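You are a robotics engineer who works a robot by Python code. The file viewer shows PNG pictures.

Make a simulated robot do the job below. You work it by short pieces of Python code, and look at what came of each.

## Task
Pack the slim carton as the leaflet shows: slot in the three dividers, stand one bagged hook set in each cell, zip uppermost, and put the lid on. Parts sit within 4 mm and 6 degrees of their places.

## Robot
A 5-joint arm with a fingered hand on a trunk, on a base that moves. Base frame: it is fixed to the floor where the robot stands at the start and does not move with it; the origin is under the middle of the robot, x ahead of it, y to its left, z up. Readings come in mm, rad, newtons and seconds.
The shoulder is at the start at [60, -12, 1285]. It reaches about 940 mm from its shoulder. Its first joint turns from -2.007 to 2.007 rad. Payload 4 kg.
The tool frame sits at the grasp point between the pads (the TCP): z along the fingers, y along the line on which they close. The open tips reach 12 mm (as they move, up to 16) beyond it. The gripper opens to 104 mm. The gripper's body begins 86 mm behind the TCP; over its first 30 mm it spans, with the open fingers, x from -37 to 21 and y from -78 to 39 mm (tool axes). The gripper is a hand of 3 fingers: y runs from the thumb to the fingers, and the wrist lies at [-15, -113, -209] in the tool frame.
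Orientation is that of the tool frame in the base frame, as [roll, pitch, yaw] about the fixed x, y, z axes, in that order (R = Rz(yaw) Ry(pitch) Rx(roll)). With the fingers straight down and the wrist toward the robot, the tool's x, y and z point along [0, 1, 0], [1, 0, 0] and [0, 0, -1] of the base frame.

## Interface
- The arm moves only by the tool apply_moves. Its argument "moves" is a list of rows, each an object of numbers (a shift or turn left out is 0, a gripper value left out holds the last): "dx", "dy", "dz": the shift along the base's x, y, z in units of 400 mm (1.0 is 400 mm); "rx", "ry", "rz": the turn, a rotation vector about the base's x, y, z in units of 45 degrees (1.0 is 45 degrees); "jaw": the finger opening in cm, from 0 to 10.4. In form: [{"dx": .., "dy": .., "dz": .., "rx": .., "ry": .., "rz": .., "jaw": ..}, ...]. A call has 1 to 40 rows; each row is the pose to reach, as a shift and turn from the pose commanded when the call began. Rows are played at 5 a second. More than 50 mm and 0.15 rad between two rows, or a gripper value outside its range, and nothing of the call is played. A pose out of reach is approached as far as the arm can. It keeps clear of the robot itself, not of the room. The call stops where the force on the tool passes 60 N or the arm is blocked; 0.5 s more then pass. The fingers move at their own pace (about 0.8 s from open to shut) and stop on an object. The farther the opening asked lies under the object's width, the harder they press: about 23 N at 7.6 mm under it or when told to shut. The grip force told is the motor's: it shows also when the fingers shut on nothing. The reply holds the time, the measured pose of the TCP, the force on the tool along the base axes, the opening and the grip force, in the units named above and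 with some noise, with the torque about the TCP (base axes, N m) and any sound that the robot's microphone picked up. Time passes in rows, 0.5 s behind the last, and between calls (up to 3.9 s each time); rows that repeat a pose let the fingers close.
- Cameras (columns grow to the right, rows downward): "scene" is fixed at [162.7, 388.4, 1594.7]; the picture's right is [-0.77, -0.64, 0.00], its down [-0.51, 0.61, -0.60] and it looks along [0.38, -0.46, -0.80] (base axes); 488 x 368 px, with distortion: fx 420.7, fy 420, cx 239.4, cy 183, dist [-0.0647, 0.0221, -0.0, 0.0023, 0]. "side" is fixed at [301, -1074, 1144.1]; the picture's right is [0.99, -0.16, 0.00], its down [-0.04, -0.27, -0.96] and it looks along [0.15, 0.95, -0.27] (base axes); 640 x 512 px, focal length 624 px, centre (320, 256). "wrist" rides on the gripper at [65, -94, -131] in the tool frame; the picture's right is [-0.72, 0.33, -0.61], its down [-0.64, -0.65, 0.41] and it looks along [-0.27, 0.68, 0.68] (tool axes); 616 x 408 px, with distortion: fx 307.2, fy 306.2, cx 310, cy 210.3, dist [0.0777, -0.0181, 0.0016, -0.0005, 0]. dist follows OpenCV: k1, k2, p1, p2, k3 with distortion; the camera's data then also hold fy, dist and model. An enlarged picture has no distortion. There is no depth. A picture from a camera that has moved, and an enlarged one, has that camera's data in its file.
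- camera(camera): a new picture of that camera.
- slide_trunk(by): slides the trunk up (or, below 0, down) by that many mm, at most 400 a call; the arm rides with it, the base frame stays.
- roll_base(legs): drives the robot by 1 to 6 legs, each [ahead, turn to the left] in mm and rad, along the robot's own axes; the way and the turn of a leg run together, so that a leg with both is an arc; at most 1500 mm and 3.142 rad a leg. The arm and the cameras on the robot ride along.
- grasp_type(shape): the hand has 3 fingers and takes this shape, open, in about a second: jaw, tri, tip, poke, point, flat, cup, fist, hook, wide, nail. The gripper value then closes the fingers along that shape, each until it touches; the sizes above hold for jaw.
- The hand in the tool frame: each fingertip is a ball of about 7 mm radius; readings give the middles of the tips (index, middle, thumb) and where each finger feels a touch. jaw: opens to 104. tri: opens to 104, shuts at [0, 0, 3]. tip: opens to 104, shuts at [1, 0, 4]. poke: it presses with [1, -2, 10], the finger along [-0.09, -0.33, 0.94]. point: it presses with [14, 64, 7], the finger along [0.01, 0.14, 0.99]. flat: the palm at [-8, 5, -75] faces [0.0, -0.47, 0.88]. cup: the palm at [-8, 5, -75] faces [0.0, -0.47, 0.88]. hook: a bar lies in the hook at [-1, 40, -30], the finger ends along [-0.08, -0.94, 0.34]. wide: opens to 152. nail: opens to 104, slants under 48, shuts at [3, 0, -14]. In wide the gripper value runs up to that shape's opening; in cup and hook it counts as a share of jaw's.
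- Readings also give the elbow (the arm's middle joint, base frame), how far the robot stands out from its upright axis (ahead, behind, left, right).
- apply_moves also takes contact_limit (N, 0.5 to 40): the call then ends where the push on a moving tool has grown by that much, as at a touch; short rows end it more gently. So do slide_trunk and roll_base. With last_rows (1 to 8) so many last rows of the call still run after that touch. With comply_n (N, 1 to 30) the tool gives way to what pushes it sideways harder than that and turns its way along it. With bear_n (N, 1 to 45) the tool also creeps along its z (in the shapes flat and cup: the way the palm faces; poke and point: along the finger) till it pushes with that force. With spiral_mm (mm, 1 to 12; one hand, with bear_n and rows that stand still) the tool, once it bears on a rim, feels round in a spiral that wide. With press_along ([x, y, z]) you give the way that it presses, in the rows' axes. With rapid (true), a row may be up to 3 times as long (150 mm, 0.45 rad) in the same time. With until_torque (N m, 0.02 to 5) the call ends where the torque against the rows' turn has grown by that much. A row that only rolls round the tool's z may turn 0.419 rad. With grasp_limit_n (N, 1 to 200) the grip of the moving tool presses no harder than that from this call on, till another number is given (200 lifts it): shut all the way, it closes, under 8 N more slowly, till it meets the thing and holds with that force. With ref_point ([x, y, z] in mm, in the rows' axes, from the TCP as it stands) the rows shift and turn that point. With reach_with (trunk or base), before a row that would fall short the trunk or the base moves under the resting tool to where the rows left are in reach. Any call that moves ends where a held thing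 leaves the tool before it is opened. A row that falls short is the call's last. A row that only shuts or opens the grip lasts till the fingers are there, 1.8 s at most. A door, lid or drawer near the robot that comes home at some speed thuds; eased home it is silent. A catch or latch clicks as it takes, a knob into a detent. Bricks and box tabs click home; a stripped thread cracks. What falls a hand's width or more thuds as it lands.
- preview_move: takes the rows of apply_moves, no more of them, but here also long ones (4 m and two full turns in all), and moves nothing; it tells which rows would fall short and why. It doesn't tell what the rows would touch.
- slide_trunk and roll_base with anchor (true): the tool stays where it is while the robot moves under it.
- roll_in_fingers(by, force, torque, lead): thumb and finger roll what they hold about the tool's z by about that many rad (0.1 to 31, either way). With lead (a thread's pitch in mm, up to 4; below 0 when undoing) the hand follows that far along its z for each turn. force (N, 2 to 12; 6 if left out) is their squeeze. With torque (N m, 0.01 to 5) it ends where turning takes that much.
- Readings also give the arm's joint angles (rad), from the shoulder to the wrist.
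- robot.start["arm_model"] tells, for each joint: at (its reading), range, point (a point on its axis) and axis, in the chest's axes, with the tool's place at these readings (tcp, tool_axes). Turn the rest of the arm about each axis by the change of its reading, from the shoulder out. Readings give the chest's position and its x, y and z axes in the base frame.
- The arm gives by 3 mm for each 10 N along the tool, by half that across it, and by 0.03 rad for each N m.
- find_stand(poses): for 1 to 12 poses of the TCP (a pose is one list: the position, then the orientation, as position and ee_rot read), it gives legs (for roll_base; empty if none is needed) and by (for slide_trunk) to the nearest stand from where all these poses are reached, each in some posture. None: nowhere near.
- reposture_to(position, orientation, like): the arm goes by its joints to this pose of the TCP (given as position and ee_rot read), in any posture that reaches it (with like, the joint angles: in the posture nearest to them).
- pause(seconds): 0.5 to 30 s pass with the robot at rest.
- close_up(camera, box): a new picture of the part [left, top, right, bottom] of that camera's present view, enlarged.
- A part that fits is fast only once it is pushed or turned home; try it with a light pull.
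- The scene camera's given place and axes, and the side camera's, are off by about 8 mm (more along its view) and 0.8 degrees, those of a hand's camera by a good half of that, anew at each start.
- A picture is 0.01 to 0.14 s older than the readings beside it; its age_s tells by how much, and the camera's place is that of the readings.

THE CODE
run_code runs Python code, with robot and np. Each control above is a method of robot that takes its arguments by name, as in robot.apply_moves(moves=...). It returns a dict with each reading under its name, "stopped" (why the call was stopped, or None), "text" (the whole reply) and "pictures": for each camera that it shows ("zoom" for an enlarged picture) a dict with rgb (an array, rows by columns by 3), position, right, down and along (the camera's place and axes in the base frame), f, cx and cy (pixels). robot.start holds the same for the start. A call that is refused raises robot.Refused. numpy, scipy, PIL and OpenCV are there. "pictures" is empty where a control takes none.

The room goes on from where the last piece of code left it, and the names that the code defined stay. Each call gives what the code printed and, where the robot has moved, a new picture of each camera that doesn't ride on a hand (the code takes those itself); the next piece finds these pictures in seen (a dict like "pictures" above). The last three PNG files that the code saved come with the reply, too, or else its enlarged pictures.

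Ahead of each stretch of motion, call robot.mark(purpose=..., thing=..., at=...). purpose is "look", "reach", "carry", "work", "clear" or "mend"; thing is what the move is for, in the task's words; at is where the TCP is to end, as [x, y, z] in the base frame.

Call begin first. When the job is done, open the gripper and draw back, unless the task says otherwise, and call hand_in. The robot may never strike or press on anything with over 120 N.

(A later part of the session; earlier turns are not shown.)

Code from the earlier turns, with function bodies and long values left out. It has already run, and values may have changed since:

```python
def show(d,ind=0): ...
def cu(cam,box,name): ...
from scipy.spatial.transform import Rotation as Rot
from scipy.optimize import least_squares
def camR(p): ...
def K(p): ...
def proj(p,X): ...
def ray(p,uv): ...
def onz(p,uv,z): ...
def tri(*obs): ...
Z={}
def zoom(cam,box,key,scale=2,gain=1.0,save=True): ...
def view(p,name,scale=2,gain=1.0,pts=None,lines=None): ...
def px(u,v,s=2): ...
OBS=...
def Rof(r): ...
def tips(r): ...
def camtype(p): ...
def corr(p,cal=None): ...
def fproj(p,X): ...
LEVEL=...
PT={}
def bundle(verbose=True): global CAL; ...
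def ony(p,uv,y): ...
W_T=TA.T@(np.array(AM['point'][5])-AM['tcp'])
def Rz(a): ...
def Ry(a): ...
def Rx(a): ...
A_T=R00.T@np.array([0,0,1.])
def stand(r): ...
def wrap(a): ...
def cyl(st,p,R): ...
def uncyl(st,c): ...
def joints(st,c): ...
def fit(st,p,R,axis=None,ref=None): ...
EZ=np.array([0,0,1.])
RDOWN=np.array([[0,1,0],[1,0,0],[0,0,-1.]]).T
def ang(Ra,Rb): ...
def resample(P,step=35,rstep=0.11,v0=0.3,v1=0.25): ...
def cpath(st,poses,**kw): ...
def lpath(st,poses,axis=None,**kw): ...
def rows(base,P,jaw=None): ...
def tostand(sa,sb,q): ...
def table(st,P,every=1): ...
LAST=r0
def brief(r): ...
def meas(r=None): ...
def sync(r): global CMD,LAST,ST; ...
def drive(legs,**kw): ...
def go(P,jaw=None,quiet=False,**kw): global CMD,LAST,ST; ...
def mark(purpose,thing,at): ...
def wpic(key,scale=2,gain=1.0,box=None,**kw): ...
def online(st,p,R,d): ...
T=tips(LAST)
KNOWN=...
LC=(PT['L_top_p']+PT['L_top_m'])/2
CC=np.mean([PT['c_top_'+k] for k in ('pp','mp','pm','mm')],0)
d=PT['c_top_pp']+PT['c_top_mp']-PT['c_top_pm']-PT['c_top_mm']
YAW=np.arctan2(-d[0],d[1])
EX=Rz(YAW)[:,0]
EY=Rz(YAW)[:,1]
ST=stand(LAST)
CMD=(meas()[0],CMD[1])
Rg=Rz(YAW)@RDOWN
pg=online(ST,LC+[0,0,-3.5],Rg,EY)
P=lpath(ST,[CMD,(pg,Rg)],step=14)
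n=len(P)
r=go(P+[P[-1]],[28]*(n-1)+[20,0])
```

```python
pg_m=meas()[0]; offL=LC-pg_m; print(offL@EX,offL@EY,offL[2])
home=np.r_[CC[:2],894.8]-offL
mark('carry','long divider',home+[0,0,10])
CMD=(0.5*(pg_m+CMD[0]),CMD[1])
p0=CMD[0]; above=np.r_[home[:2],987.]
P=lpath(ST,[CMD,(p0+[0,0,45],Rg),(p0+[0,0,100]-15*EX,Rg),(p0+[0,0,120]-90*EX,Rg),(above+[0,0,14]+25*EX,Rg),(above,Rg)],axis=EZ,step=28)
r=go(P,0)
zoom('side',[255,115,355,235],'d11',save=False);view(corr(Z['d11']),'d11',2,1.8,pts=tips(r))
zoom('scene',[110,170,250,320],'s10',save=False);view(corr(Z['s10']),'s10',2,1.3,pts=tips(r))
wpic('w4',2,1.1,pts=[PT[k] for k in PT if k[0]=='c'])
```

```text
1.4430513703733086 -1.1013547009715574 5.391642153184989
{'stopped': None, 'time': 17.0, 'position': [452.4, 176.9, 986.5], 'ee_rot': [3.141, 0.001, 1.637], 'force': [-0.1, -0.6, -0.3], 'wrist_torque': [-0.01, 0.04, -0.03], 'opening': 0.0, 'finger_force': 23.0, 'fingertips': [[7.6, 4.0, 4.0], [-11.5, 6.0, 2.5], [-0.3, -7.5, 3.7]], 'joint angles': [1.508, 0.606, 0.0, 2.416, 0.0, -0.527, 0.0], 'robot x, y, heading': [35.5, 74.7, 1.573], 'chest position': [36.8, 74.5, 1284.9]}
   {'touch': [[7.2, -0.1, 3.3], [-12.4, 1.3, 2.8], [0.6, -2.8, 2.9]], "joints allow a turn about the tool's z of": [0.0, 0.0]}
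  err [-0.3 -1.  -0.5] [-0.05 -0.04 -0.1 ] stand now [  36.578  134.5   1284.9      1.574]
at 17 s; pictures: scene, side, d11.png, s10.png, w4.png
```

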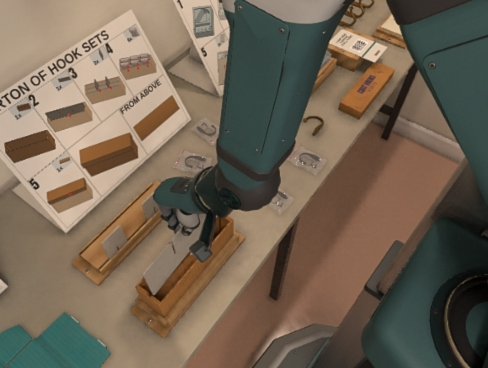

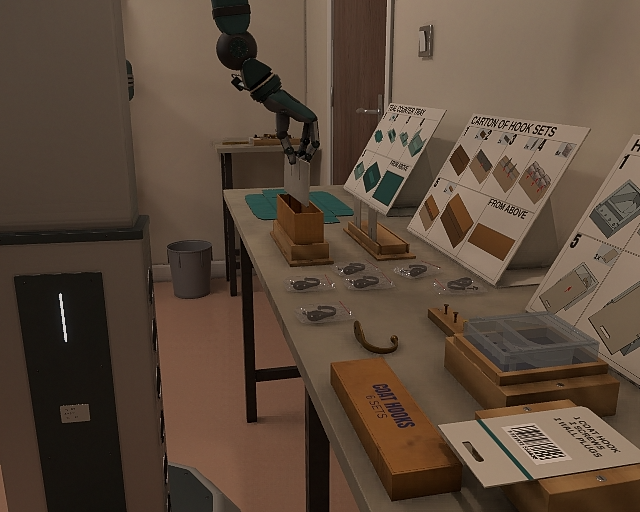

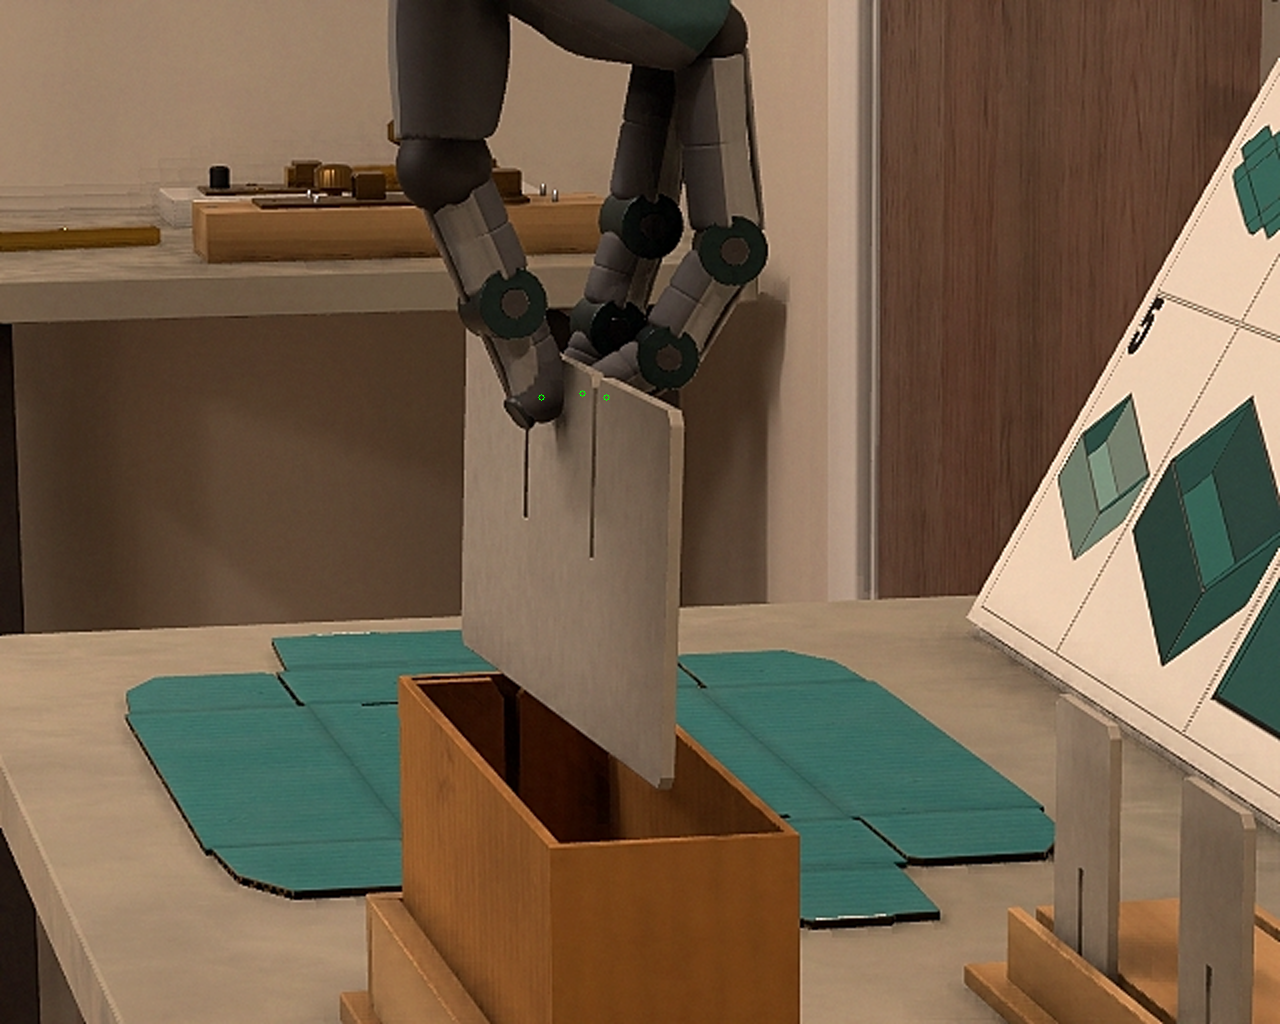

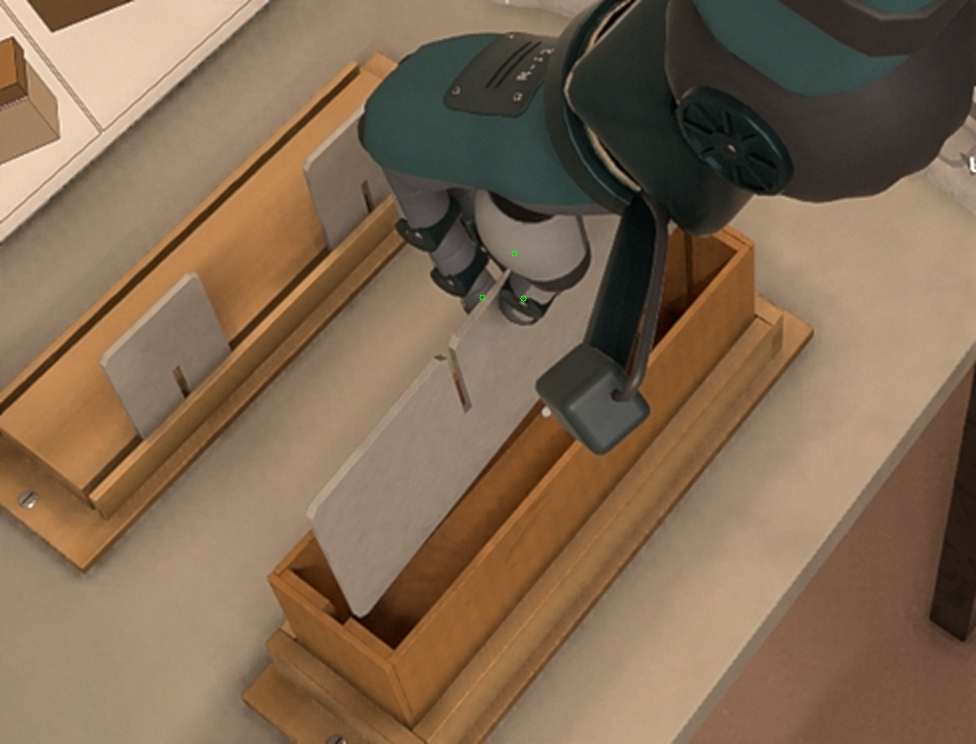

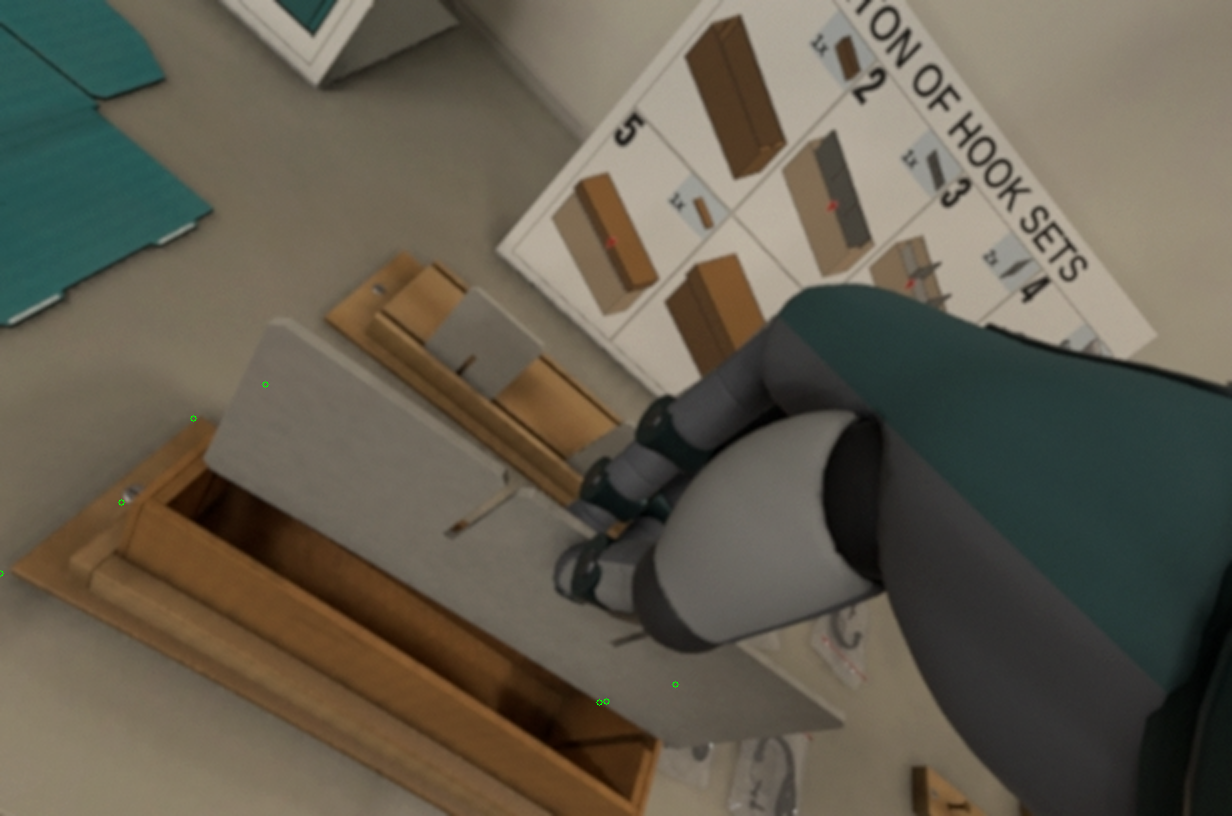

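```python
zoom('side',[270,150,330,220],'d12',2,1.8)
zoom('scene',[130,232,200,305],'s11',2,1.3)
wpic('w5',2,1.3,box=[0,130,280,320])
```

```text
at 17 s; pictures: d12.png, s11.png, w5.png
```

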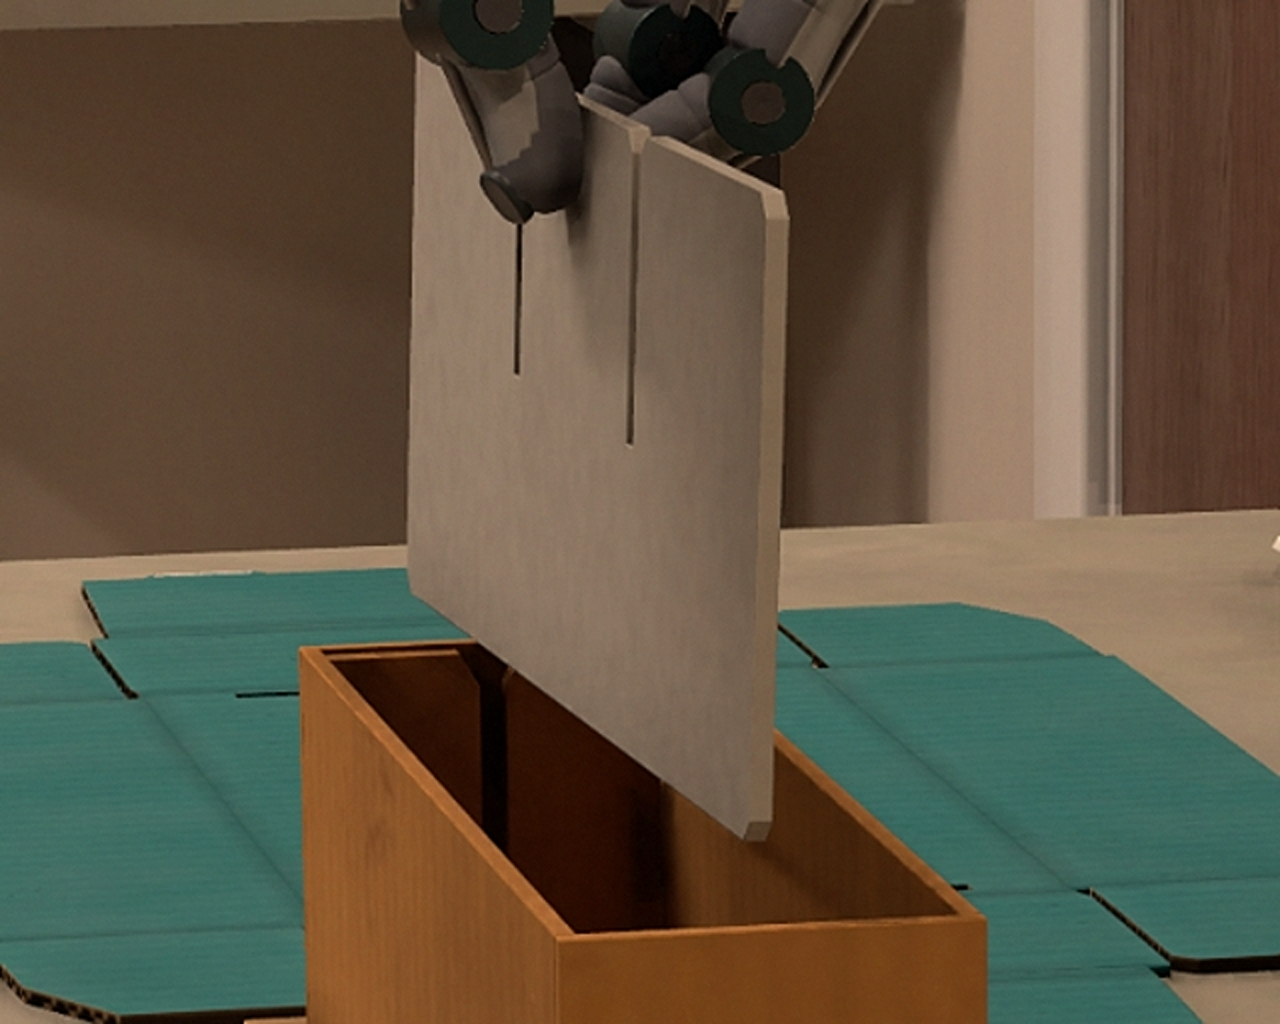

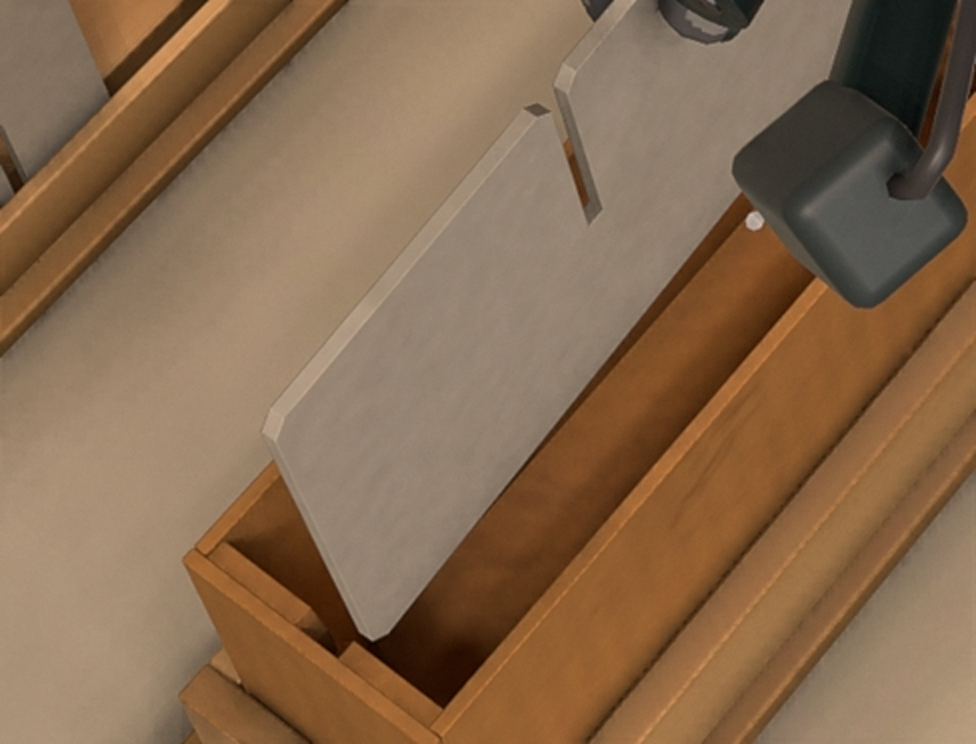

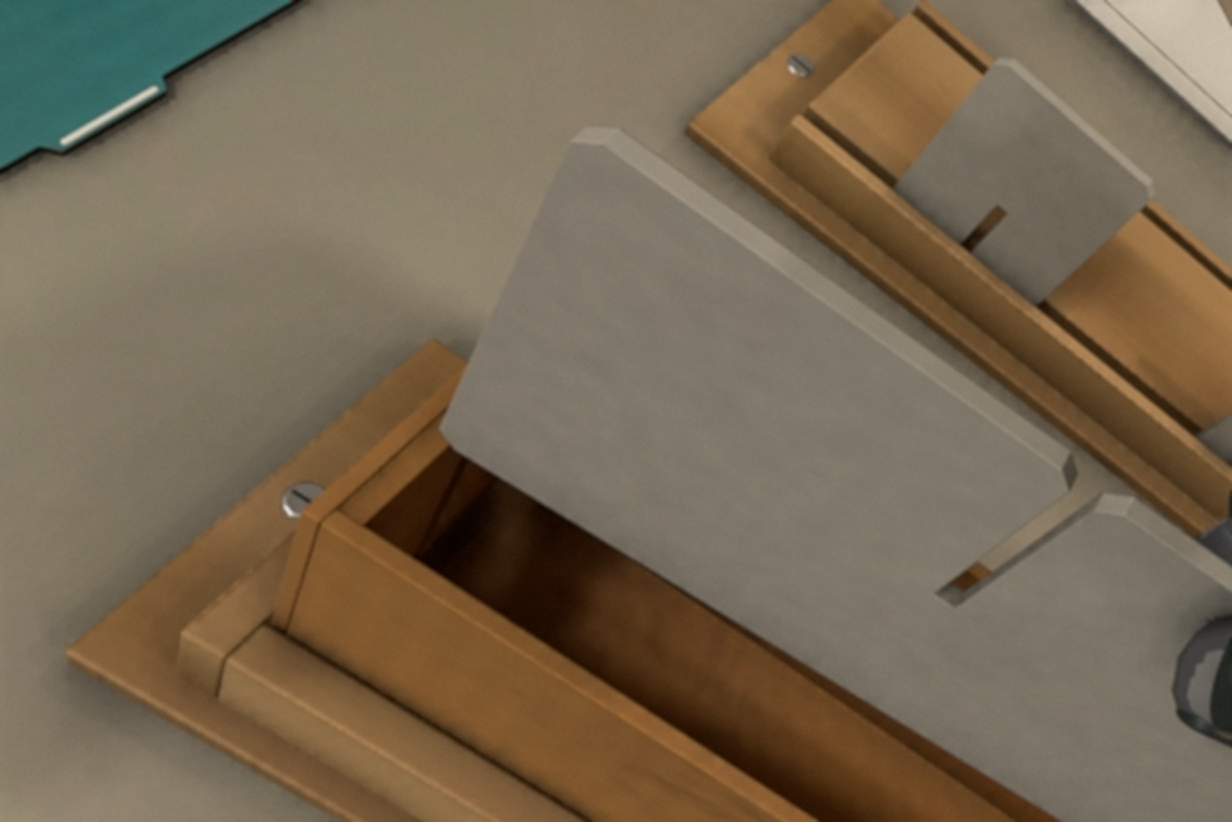

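```python
OBS['c_top_mp'].append(('w5',303,514));OBS['c_base_mp'].append(('w5',66,653));OBS['c_base_pp'].append(('w5',435,339))
OBS['r_base_mp'].append(('w5',686,126));OBS['r_screw_p'].append(('w5',799,66));OBS['A_top_p'].append(('w5',1014,62));OBS['A_top_m'].append(('w5',1150,180))
OBS['c_screw_p']=[('s1',346,570),('w5',303,499)]
bundle()
def fitpose(obs,p0,R0,verbose=True):
    C={a:corr(Z[a]) for _,a,_,_ in obs}
    def res(x):
        R=Rot.from_rotvec(x[3:]).as_matrix()@R0; r=[]
        for X,a,u,v in obs:
            uv,d=fproj(C[a],p0+x[:3]+R@np.array(X,float)); r+=list((uv-px(u,v))*d/C[a]['f'])
        return np.array(r)
    s=least_squares(res,np.zeros(6),x_scale=[1,1,1,.01,.01,.01])
    if verbose: print('resid',np.linalg.norm(s.fun.reshape(-1,2),axis=1).round(1))
    return p0+s.x[:3],Rot.from_rotvec(s.x[3:]).as_matrix()@R0
def carton():
    global CC,YAW,EX,EY,RC
    CC=np.mean([PT['c_top_'+k] for k in ('pp','mp','pm','mm')],0)
    d=PT['c_top_pp']+PT['c_top_mp']-PT['c_top_pm']-PT['c_top_mm'];YAW=np.arctan2(-d[0],d[1]);RC=Rz(YAW);EX=RC[:,0];EY=RC[:,1]
    print('carton',CC,np.degrees(YAW),'size',np.linalg.norm(d)/2,np.linalg.norm(PT['c_top_pp']-PT['c_top_mp']))
carton()
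def inC(X): return (np.array(X)-CC)@RC
ob=[((0,-99,0),'d12',771,190),((0,-102,-3),'d12',777,219),((0,-102,-81.8),'d12',761,822),((0,-99,-84.8),'d12',755,840),((-1.5,99,-84.8),'d12',411,592),((-1.5,102,-81.8),'d12',407,568),((-1.5,33.5,-42.2),'d12',516,374),((-1.5,-33.5,-42.2),'d12',629,445),
((0,99,0),'s11',277,413),((0,102,-3),'s11',267,435),((-1.5,102,-81.8),'s11',372,642),((-1.5,99,-84.8),'s11',386,636),((0,33.5,-42.2),'s11',594,216)]
pL,RL=fitpose(ob,np.r_[CC[:2],992],RC)
print(inC(pL),np.degrees(Rot.from_matrix(RC.T@RL).as_rotvec()),[inC(pL+RL@np.array([0,s*102,-84.8])) for s in (1,-1)])
print('tcp',inC(meas()[0]))
```

```text
cost 46.88765469882336 {'scene': (array([-0. ,  6.1,  8.1]), array([ 0.51, -0.45,  0.56])), 'side': (array([ 6.3, -4.9, -2.8]), array([ 0.24,  0.21, -0.06])), 'wrist': (array([ 5.7, -4.5, -4.7]), array([ 0.34,  0.44, -0.13]))}
('c_top_mp', 'w5', array([-1.5,  0.1]))
('L_slot_p', 'w2', array([-1. , -0.2]))
('A_top_m', 'w2', array([ 0.8, -0.3]))
('A_top_m', 'w5', array([0.2, 0.9]))
('lid_bot_mm', 's8', array([-0.2,  0.8]))
('c_base_pp', 'w5', array([-1. ,  0.2]))
('known', 'h1', array([1.7, 0.4]))
('known', 'h1', array([0.8, 1.4]))
('known', 'h2', array([-0.4,  1.1]))
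('known', 'h2', array([-1.7,  0.5]))
('known', 'w0', array([-0.7,  0.1]))
('known', 'w0', array([-1.9,  0.6]))
('known', 'w0', array([ 0.1, -0.7]))
('known', 'w3', array([ 0.4, -0.9]))
('known', 'w3', array([-0.5,  0.2]))
('known', 'w3', array([ 2.1, -0.6]))
('known', 'd9', array([ 0.5, -1.5]))
('known', 'd9', array([ 1. , -0.1]))
('known', 'd9', array([ 1.8, -0.9]))
carton [454.59  176.499 897.558] 4.241876815207825 size 210.25893184515851 56.151099594579854
resid [0.2 0.5 0.6 0.7 0.3 0.4 0.4 0.4 0.3 0.2 0.2 0.1 1.2]
[-3.411 -1.389 94.345] [-0.387  1.848  2.746] [array([-11.027,  99.854,   8.982]), array([  -1.234, -103.908,   10.201])]
tcp [-2.154  0.562 88.942]
at 17 s; pictures: none, as the robot has not moved
```

```python
def hold(p,R,tool=None):
    tp,tR=tool or CMD; return tR.T@(p-tp),tR.T@R     # object in tool
def tool_for(H,p,R):
    tR=R@H[1].T; return p-tR@H[0],tR
def obj_at(H,q): return q[0]+q[1]@H[0],q[1]@H[1]
HL=hold(pL+RL@np.array([0,0,-84.8]),RL)   # origin: middle of the bottom edge
def Lpose(z,w):
    pb=CC+[0,0,z]; q=tool_for(HL,pb,RC)
    qa=fit(ST,*q,axis=EX,ref=pb); 
    Q=Rot.from_rotvec(EX*qa[2]*w).as_matrix(); q=(pb+Q@(q[0]-pb),Q@q[1])
    qb=fit(ST,*q,axis=EZ,ref=pb); return qb[:2],np.degrees([qa[2]*w,qb[2]])
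q,a=Lpose(5.5,1);print(q[0],a)
r=go(lpath(ST,[CMD,q],step=5,rstep=.03),0)
def Llines(p,R): return [[p+R@np.array(v) for v in ([-1.5,99,0],[-1.5,102,3],[-1.5,102,81.8],[-1.5,99,84.8],[-1.5,-99,84.8],[-1.5,-102,81.8],[-1.5,-102,3],[-1.5,-99,0],[-1.5,99,0])]]
L=Llines(*obj_at(HL,CMD))
zoom('side',[270,150,330,220],'d12b',save=False);view(corr(Z['d12b']),'a',2,1.8,lines=L)
zoom('scene',[130,232,200,305],'s11b',save=False);view(corr(Z['s11b']),'b',2,1.3,lines=L)
```

```text
[456.427 177.446 983.079] [1.481 0.   ]
{'stopped': None, 'time': 18.3, 'position': [457.9, 176.1, 983.8], 'ee_rot': [3.11, -0.035, 1.588], 'force': [-0.7, -0.6, 0.5], 'wrist_torque': [-0.02, -0.02, 0.01], 'opening': 0.0, 'finger_force': 22.7, 'fingertips': [[7.6, 4.0, 4.0], [-11.5, 6.0, 2.5], [-0.3, -7.5, 3.7]], 'joint angles': [1.515, 0.628, 0.0, 2.417, 0.0, -0.581, 0.052], 'robot x, y, heading': [35.5, 74.7, 1.573], 'chest position': [36.8, 74.4, 1284.9]}
   {'touch': [[7.1, -0.7, 4.4], [-11.6, 0.6, 3.0], [0.4, -3.5, 2.9]], "joints allow a turn about the tool's z of": [0.0, 0.0]}
  err [ 1.5 -1.3  0.7] [ 0.09 -0.05 -0.17] stand now [  36.578  134.4   1284.9      1.574]
at 18 s; pictures: scene, side, a.png, b.png
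```

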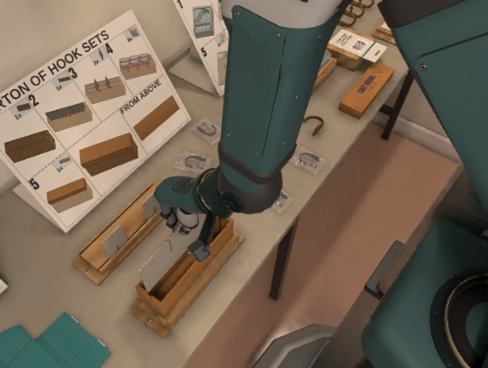

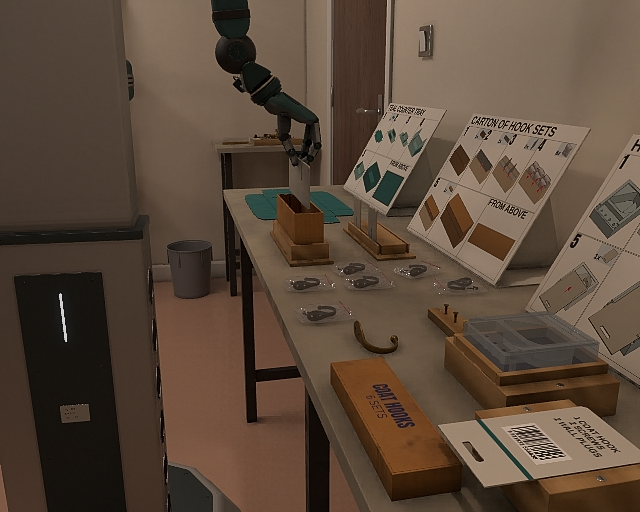

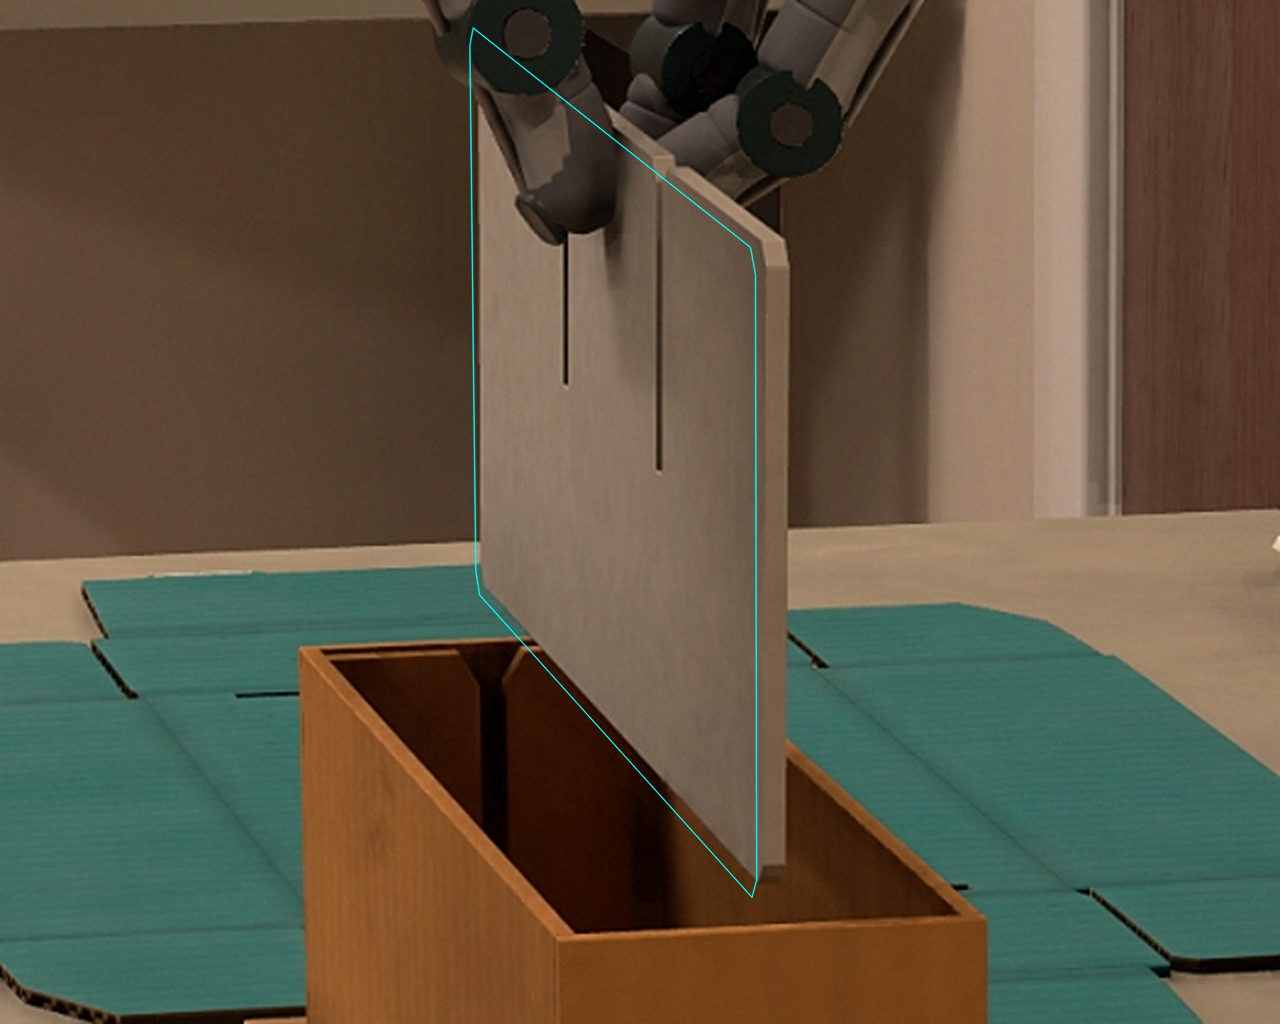

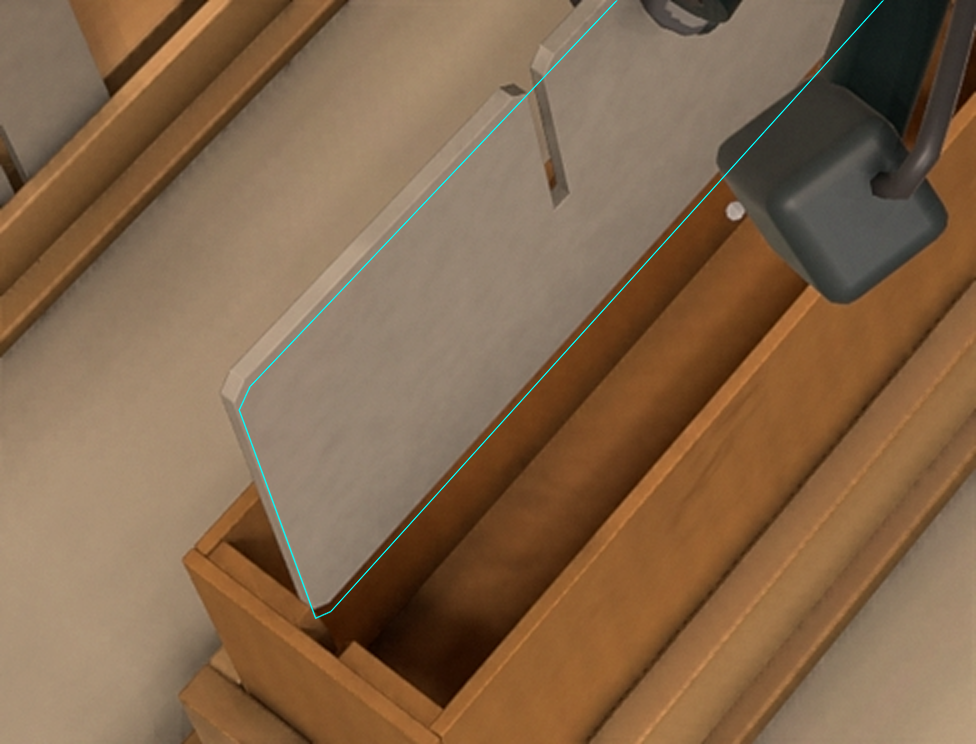

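```python
P=[]
for z in [2,-2,-6,-11,-16,-21,-26,-31,-36,-41,-46,-51,-56,-61,-66,-71,-76,-80]:
    q,a=Lpose(z,np.interp(z,[-45,-11],[0,1])); P.append((q[0]-0.7*EX,q[1]))
r=go(P,0,contact_limit=8)
zoom('side',[260,160,340,235],'a',2,1.8)
zoom('scene',[125,195,245,315],'b',2,1.3)
```

```text
{'stopped': None, 'time': 22.6, 'position': [455.3, 179.0, 898.6], 'ee_rot': [3.106, -0.013, 1.623], 'force': [0.4, -0.1, -0.4], 'wrist_torque': [0.01, 0.0, 0.0], 'opening': 0.0, 'finger_force': 22.8, 'fingertips': [[5.4, 4.0, 3.6], [-11.5, 6.0, 2.5], [-0.2, -7.4, 2.4]], 'joint angles': [1.506, 0.925, 0.0, 2.307, 0.0, -0.771, 0.019], 'robot x, y, heading': [35.5, 74.7, 1.573], 'chest position': [37.0, 74.5, 1284.9]}
   {'touch': [[4.8, 1.1, 3.6], [-12.4, 0.6, 2.4], [0.2, -2.0, 3.2]], "joints allow a turn about the tool's z of": [0.0, 0.0]}
  err [-0.2 -0.5  1.1] [ 0.31 -0.19 -0.49] stand now [  36.778  134.5   1284.9      1.574]
at 23 s; pictures: scene, side, a.png, b.png
```

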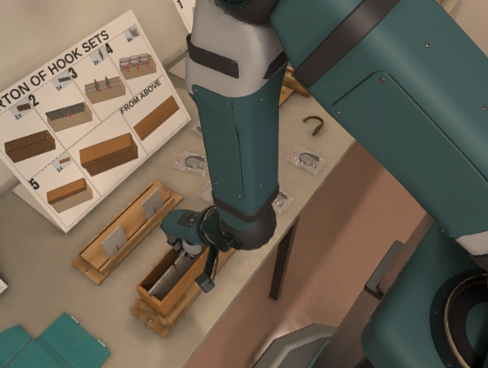

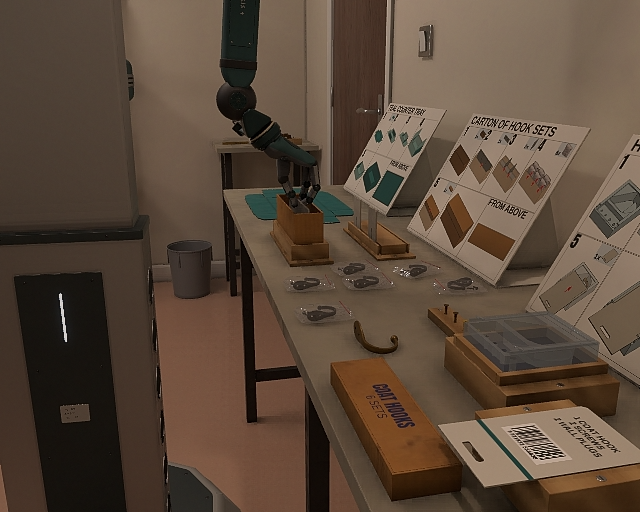

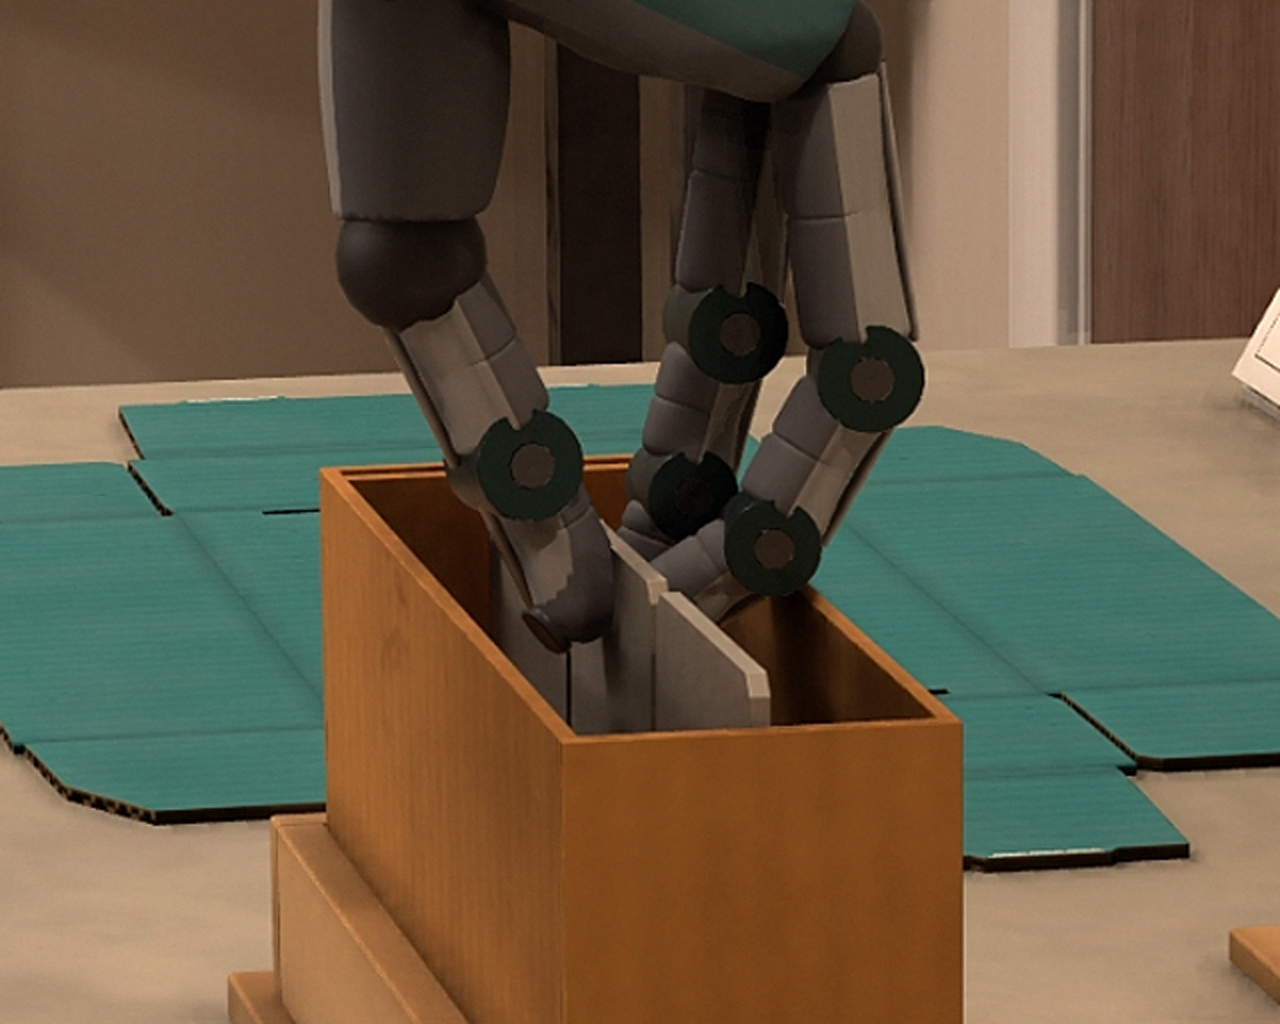

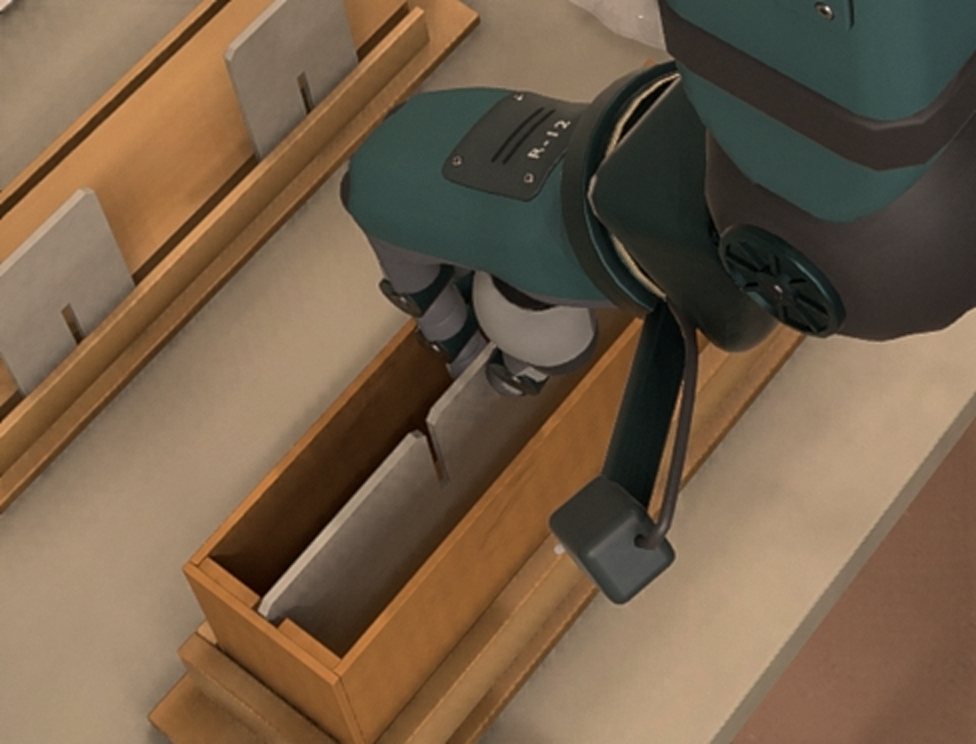

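```python
p0,R0=CMD
mark('clear','long divider',p0+[0,0,45])
P=[(p0,R0)]+lpath(ST,[CMD,(p0+[0,0,45],R0)],step=18)
r=go(P,[9,9,10]+[14]*(len(P)-3))
zoom('side',[260,160,340,235],'d13',2,1.8)
zoom('scene',[125,195,245,315],'s13',2,1.3)
wpic('w6',2,1.2,pts=[PT[k] for k in PT if k[0]=='c'])
```

```text
{'stopped': None, 'time': 24.8, 'position': [456.1, 180.1, 942.7], 'ee_rot': [3.106, -0.013, 1.623], 'force': [-0.6, 0.0, 0.4], 'wrist_torque': [0.01, 0.01, -0.02], 'opening': 14.4, 'finger_force': 0.0, 'fingertips': [[6.4, 15.1, 3.8], [-10.8, 14.1, 4.3], [0.7, -14.8, 2.7]], 'joint angles': [1.504, 0.771, 0.0, 2.37, 0.0, -0.681, 0.019], 'robot x, y, heading': [35.5, 74.7, 1.573], 'chest position': [36.7, 74.4, 1284.8]}
   {"joints allow a turn about the tool's z of": [0.0, 0.0]}
  err [0.6 0.6 0.2] [ 0.31 -0.19 -0.49] stand now [  36.478  134.4   1284.806    1.574]
at 25 s; pictures: scene, side, d13.png, s13.png, w6.png
```

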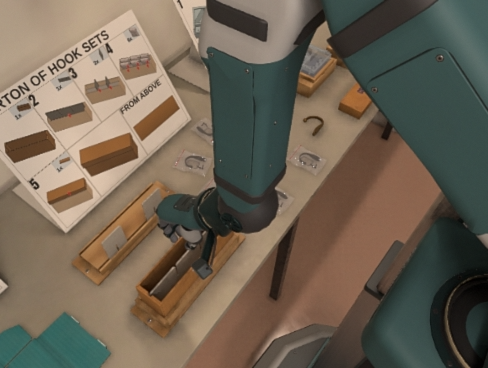

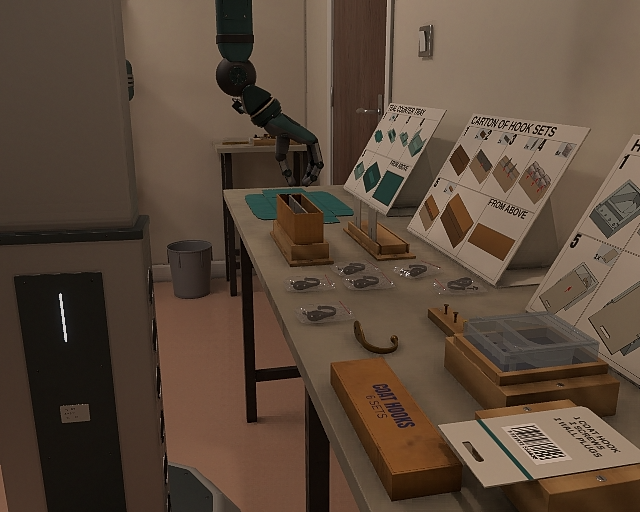

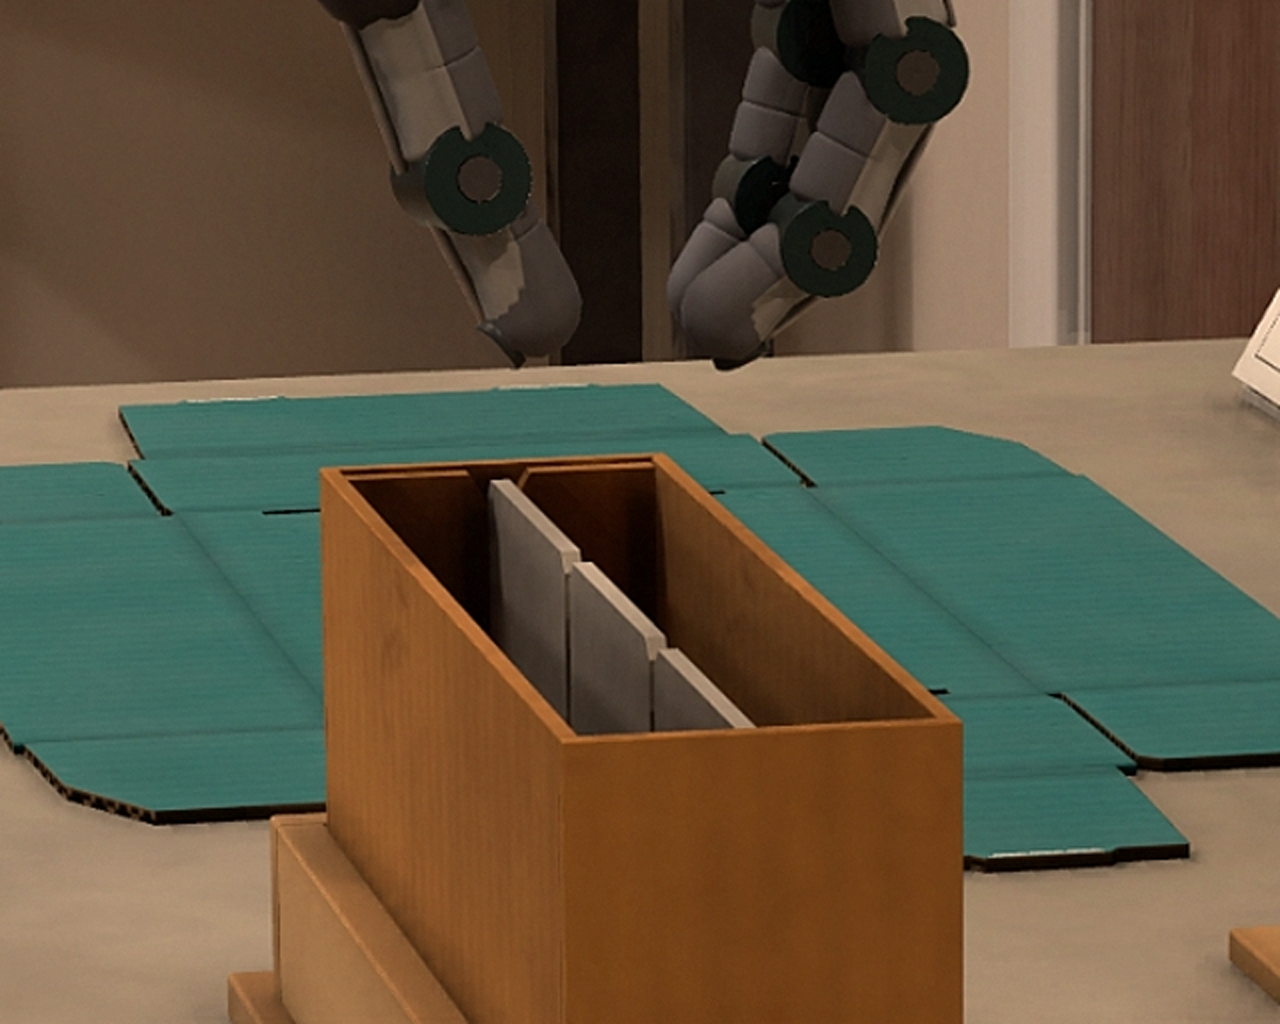

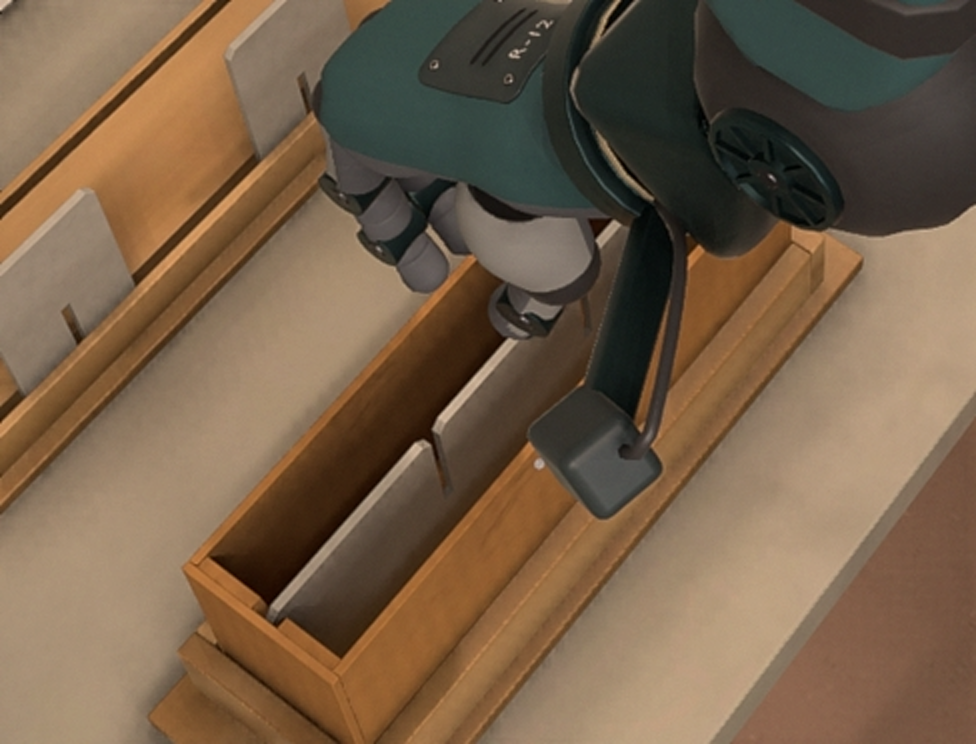

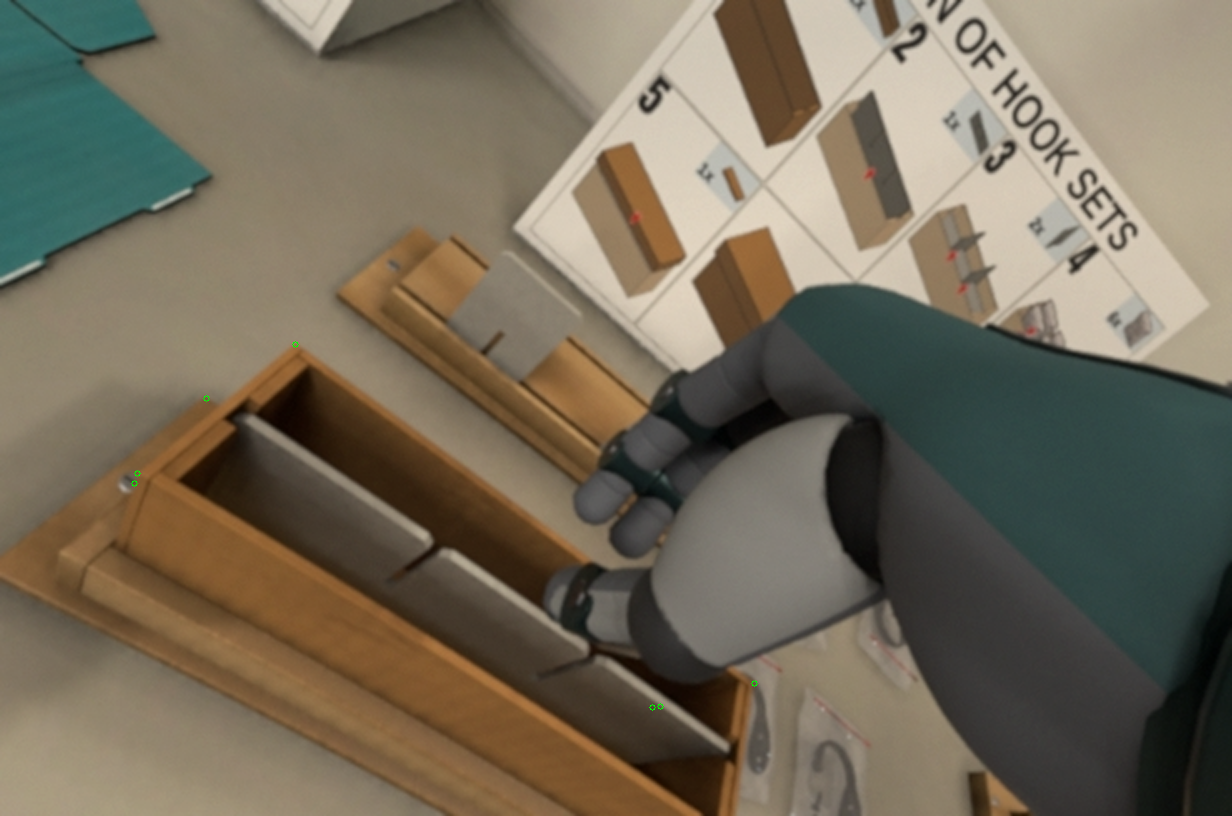

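```python
print('long top',inC(tri((corr(Z['d13']),px(500,480)),(corr(Z['s13']),px(276,607)))[0]))
print('slot P mouth',inC(tri((corr(Z['d13']),px(570,549)),(corr(Z['s13']),px(420,439)))[0]),inC(tri((corr(Z['d13']),px(584,562)),(corr(Z['s13']),px(441,418)))[0]))
def arc(c,h,legs):
    c=np.array(c,float)
    for L,t in legs:
        c=c+L*np.sinc(t/2/np.pi)*np.array([np.cos(h+t/2),np.sin(h+t/2)]); h+=t
    return c,h
def centre(st): return st[:2]-60*np.array([np.cos(st[3]),np.sin(st[3])])
def after(st,legs):
    c,h=arc(centre(st),st[3],legs); return np.array([c[0]+60*np.cos(h),c[1]+60*np.sin(h),st[2],h])
def stand_on(q,dist,h,z=1285,away=True):
    W=q[0]+q[1]@W_T; a=(q[1]@A_T)[:2]; a=a/np.linalg.norm(a)
    s=W[:2]-dist*a*(1 if away else -1); return np.array([s[0],s[1],z,h])
def RA(v,a): return Rot.from_rotvec(np.array(v)*a).as_matrix()
from scipy.optimize import brentq
AC=(PT['A_top_p']+PT['A_top_m'])/2; BC=(PT['B_top_p']+PT['B_top_m'])/2
def xgrasp(C,th):
    R=RA(EX,th)@RC@RDOWN; return C+[0,0,-8.5]-R@np.array([0.3,-1.0,3.3]),R
qA=xgrasp(AC,np.radians(23.6))
ST=stand(LAST)
d=brentq(lambda d:cyl(after(ST,[[d,0]]),*qA)[1],-500,0);stA=after(ST,[[d,0]]);print(d,stA,joints(stA,cyl(stA,*qA)[0]))
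HA=hold(AC,RC,qA)
RX=RC@Rz(-np.pi/2)
for z in (115,20):
    qP=tool_for(HA,CC+33.5*EY+[0,0,z-3],RX); stP=stand_on(qP,305,np.radians(45)); print(stP,centre(stP),joints(stP,cyl(stP,*qP)[0]))
def preview(st,P):
    Q=[tostand(st,ST,q) for q in P]
    pre=cpath(ST,[CMD,Q[0]],step=150,rstep=.45,v0=1,v1=1)
    r=robot.preview_move(moves=rows(CMD,(pre+Q[1:])[:40])); print(len(pre),'lead rows;',r['text'].split('\nfingertips')[0])
preview(stP,[tool_for(HA,CC+33.5*EY+[0,0,z-3],RX) for z in (125,100,80,60,40,20,10)])
```

```text
long top [-0.266 97.442 -1.808]
slot P mouth [-0.007 36.049 -1.202] [ 0.094 27.219 -1.728]
-284.6161325834616 [  37.531 -150.214 1284.806    1.574] [ 1.012  1.221  1.428 -0.257  0.628]
[ 182.246  572.789 1285.       0.785] [139.82  530.362] [ 1.794  0.626  2.406 -0.641  0.628]
[ 182.246  572.789 1285.       0.785] [139.82  530.362] [ 1.794  0.953  2.275 -0.836  0.628]
2 lead rows; every row is in reach
at 25 s; pictures: scene, side
```

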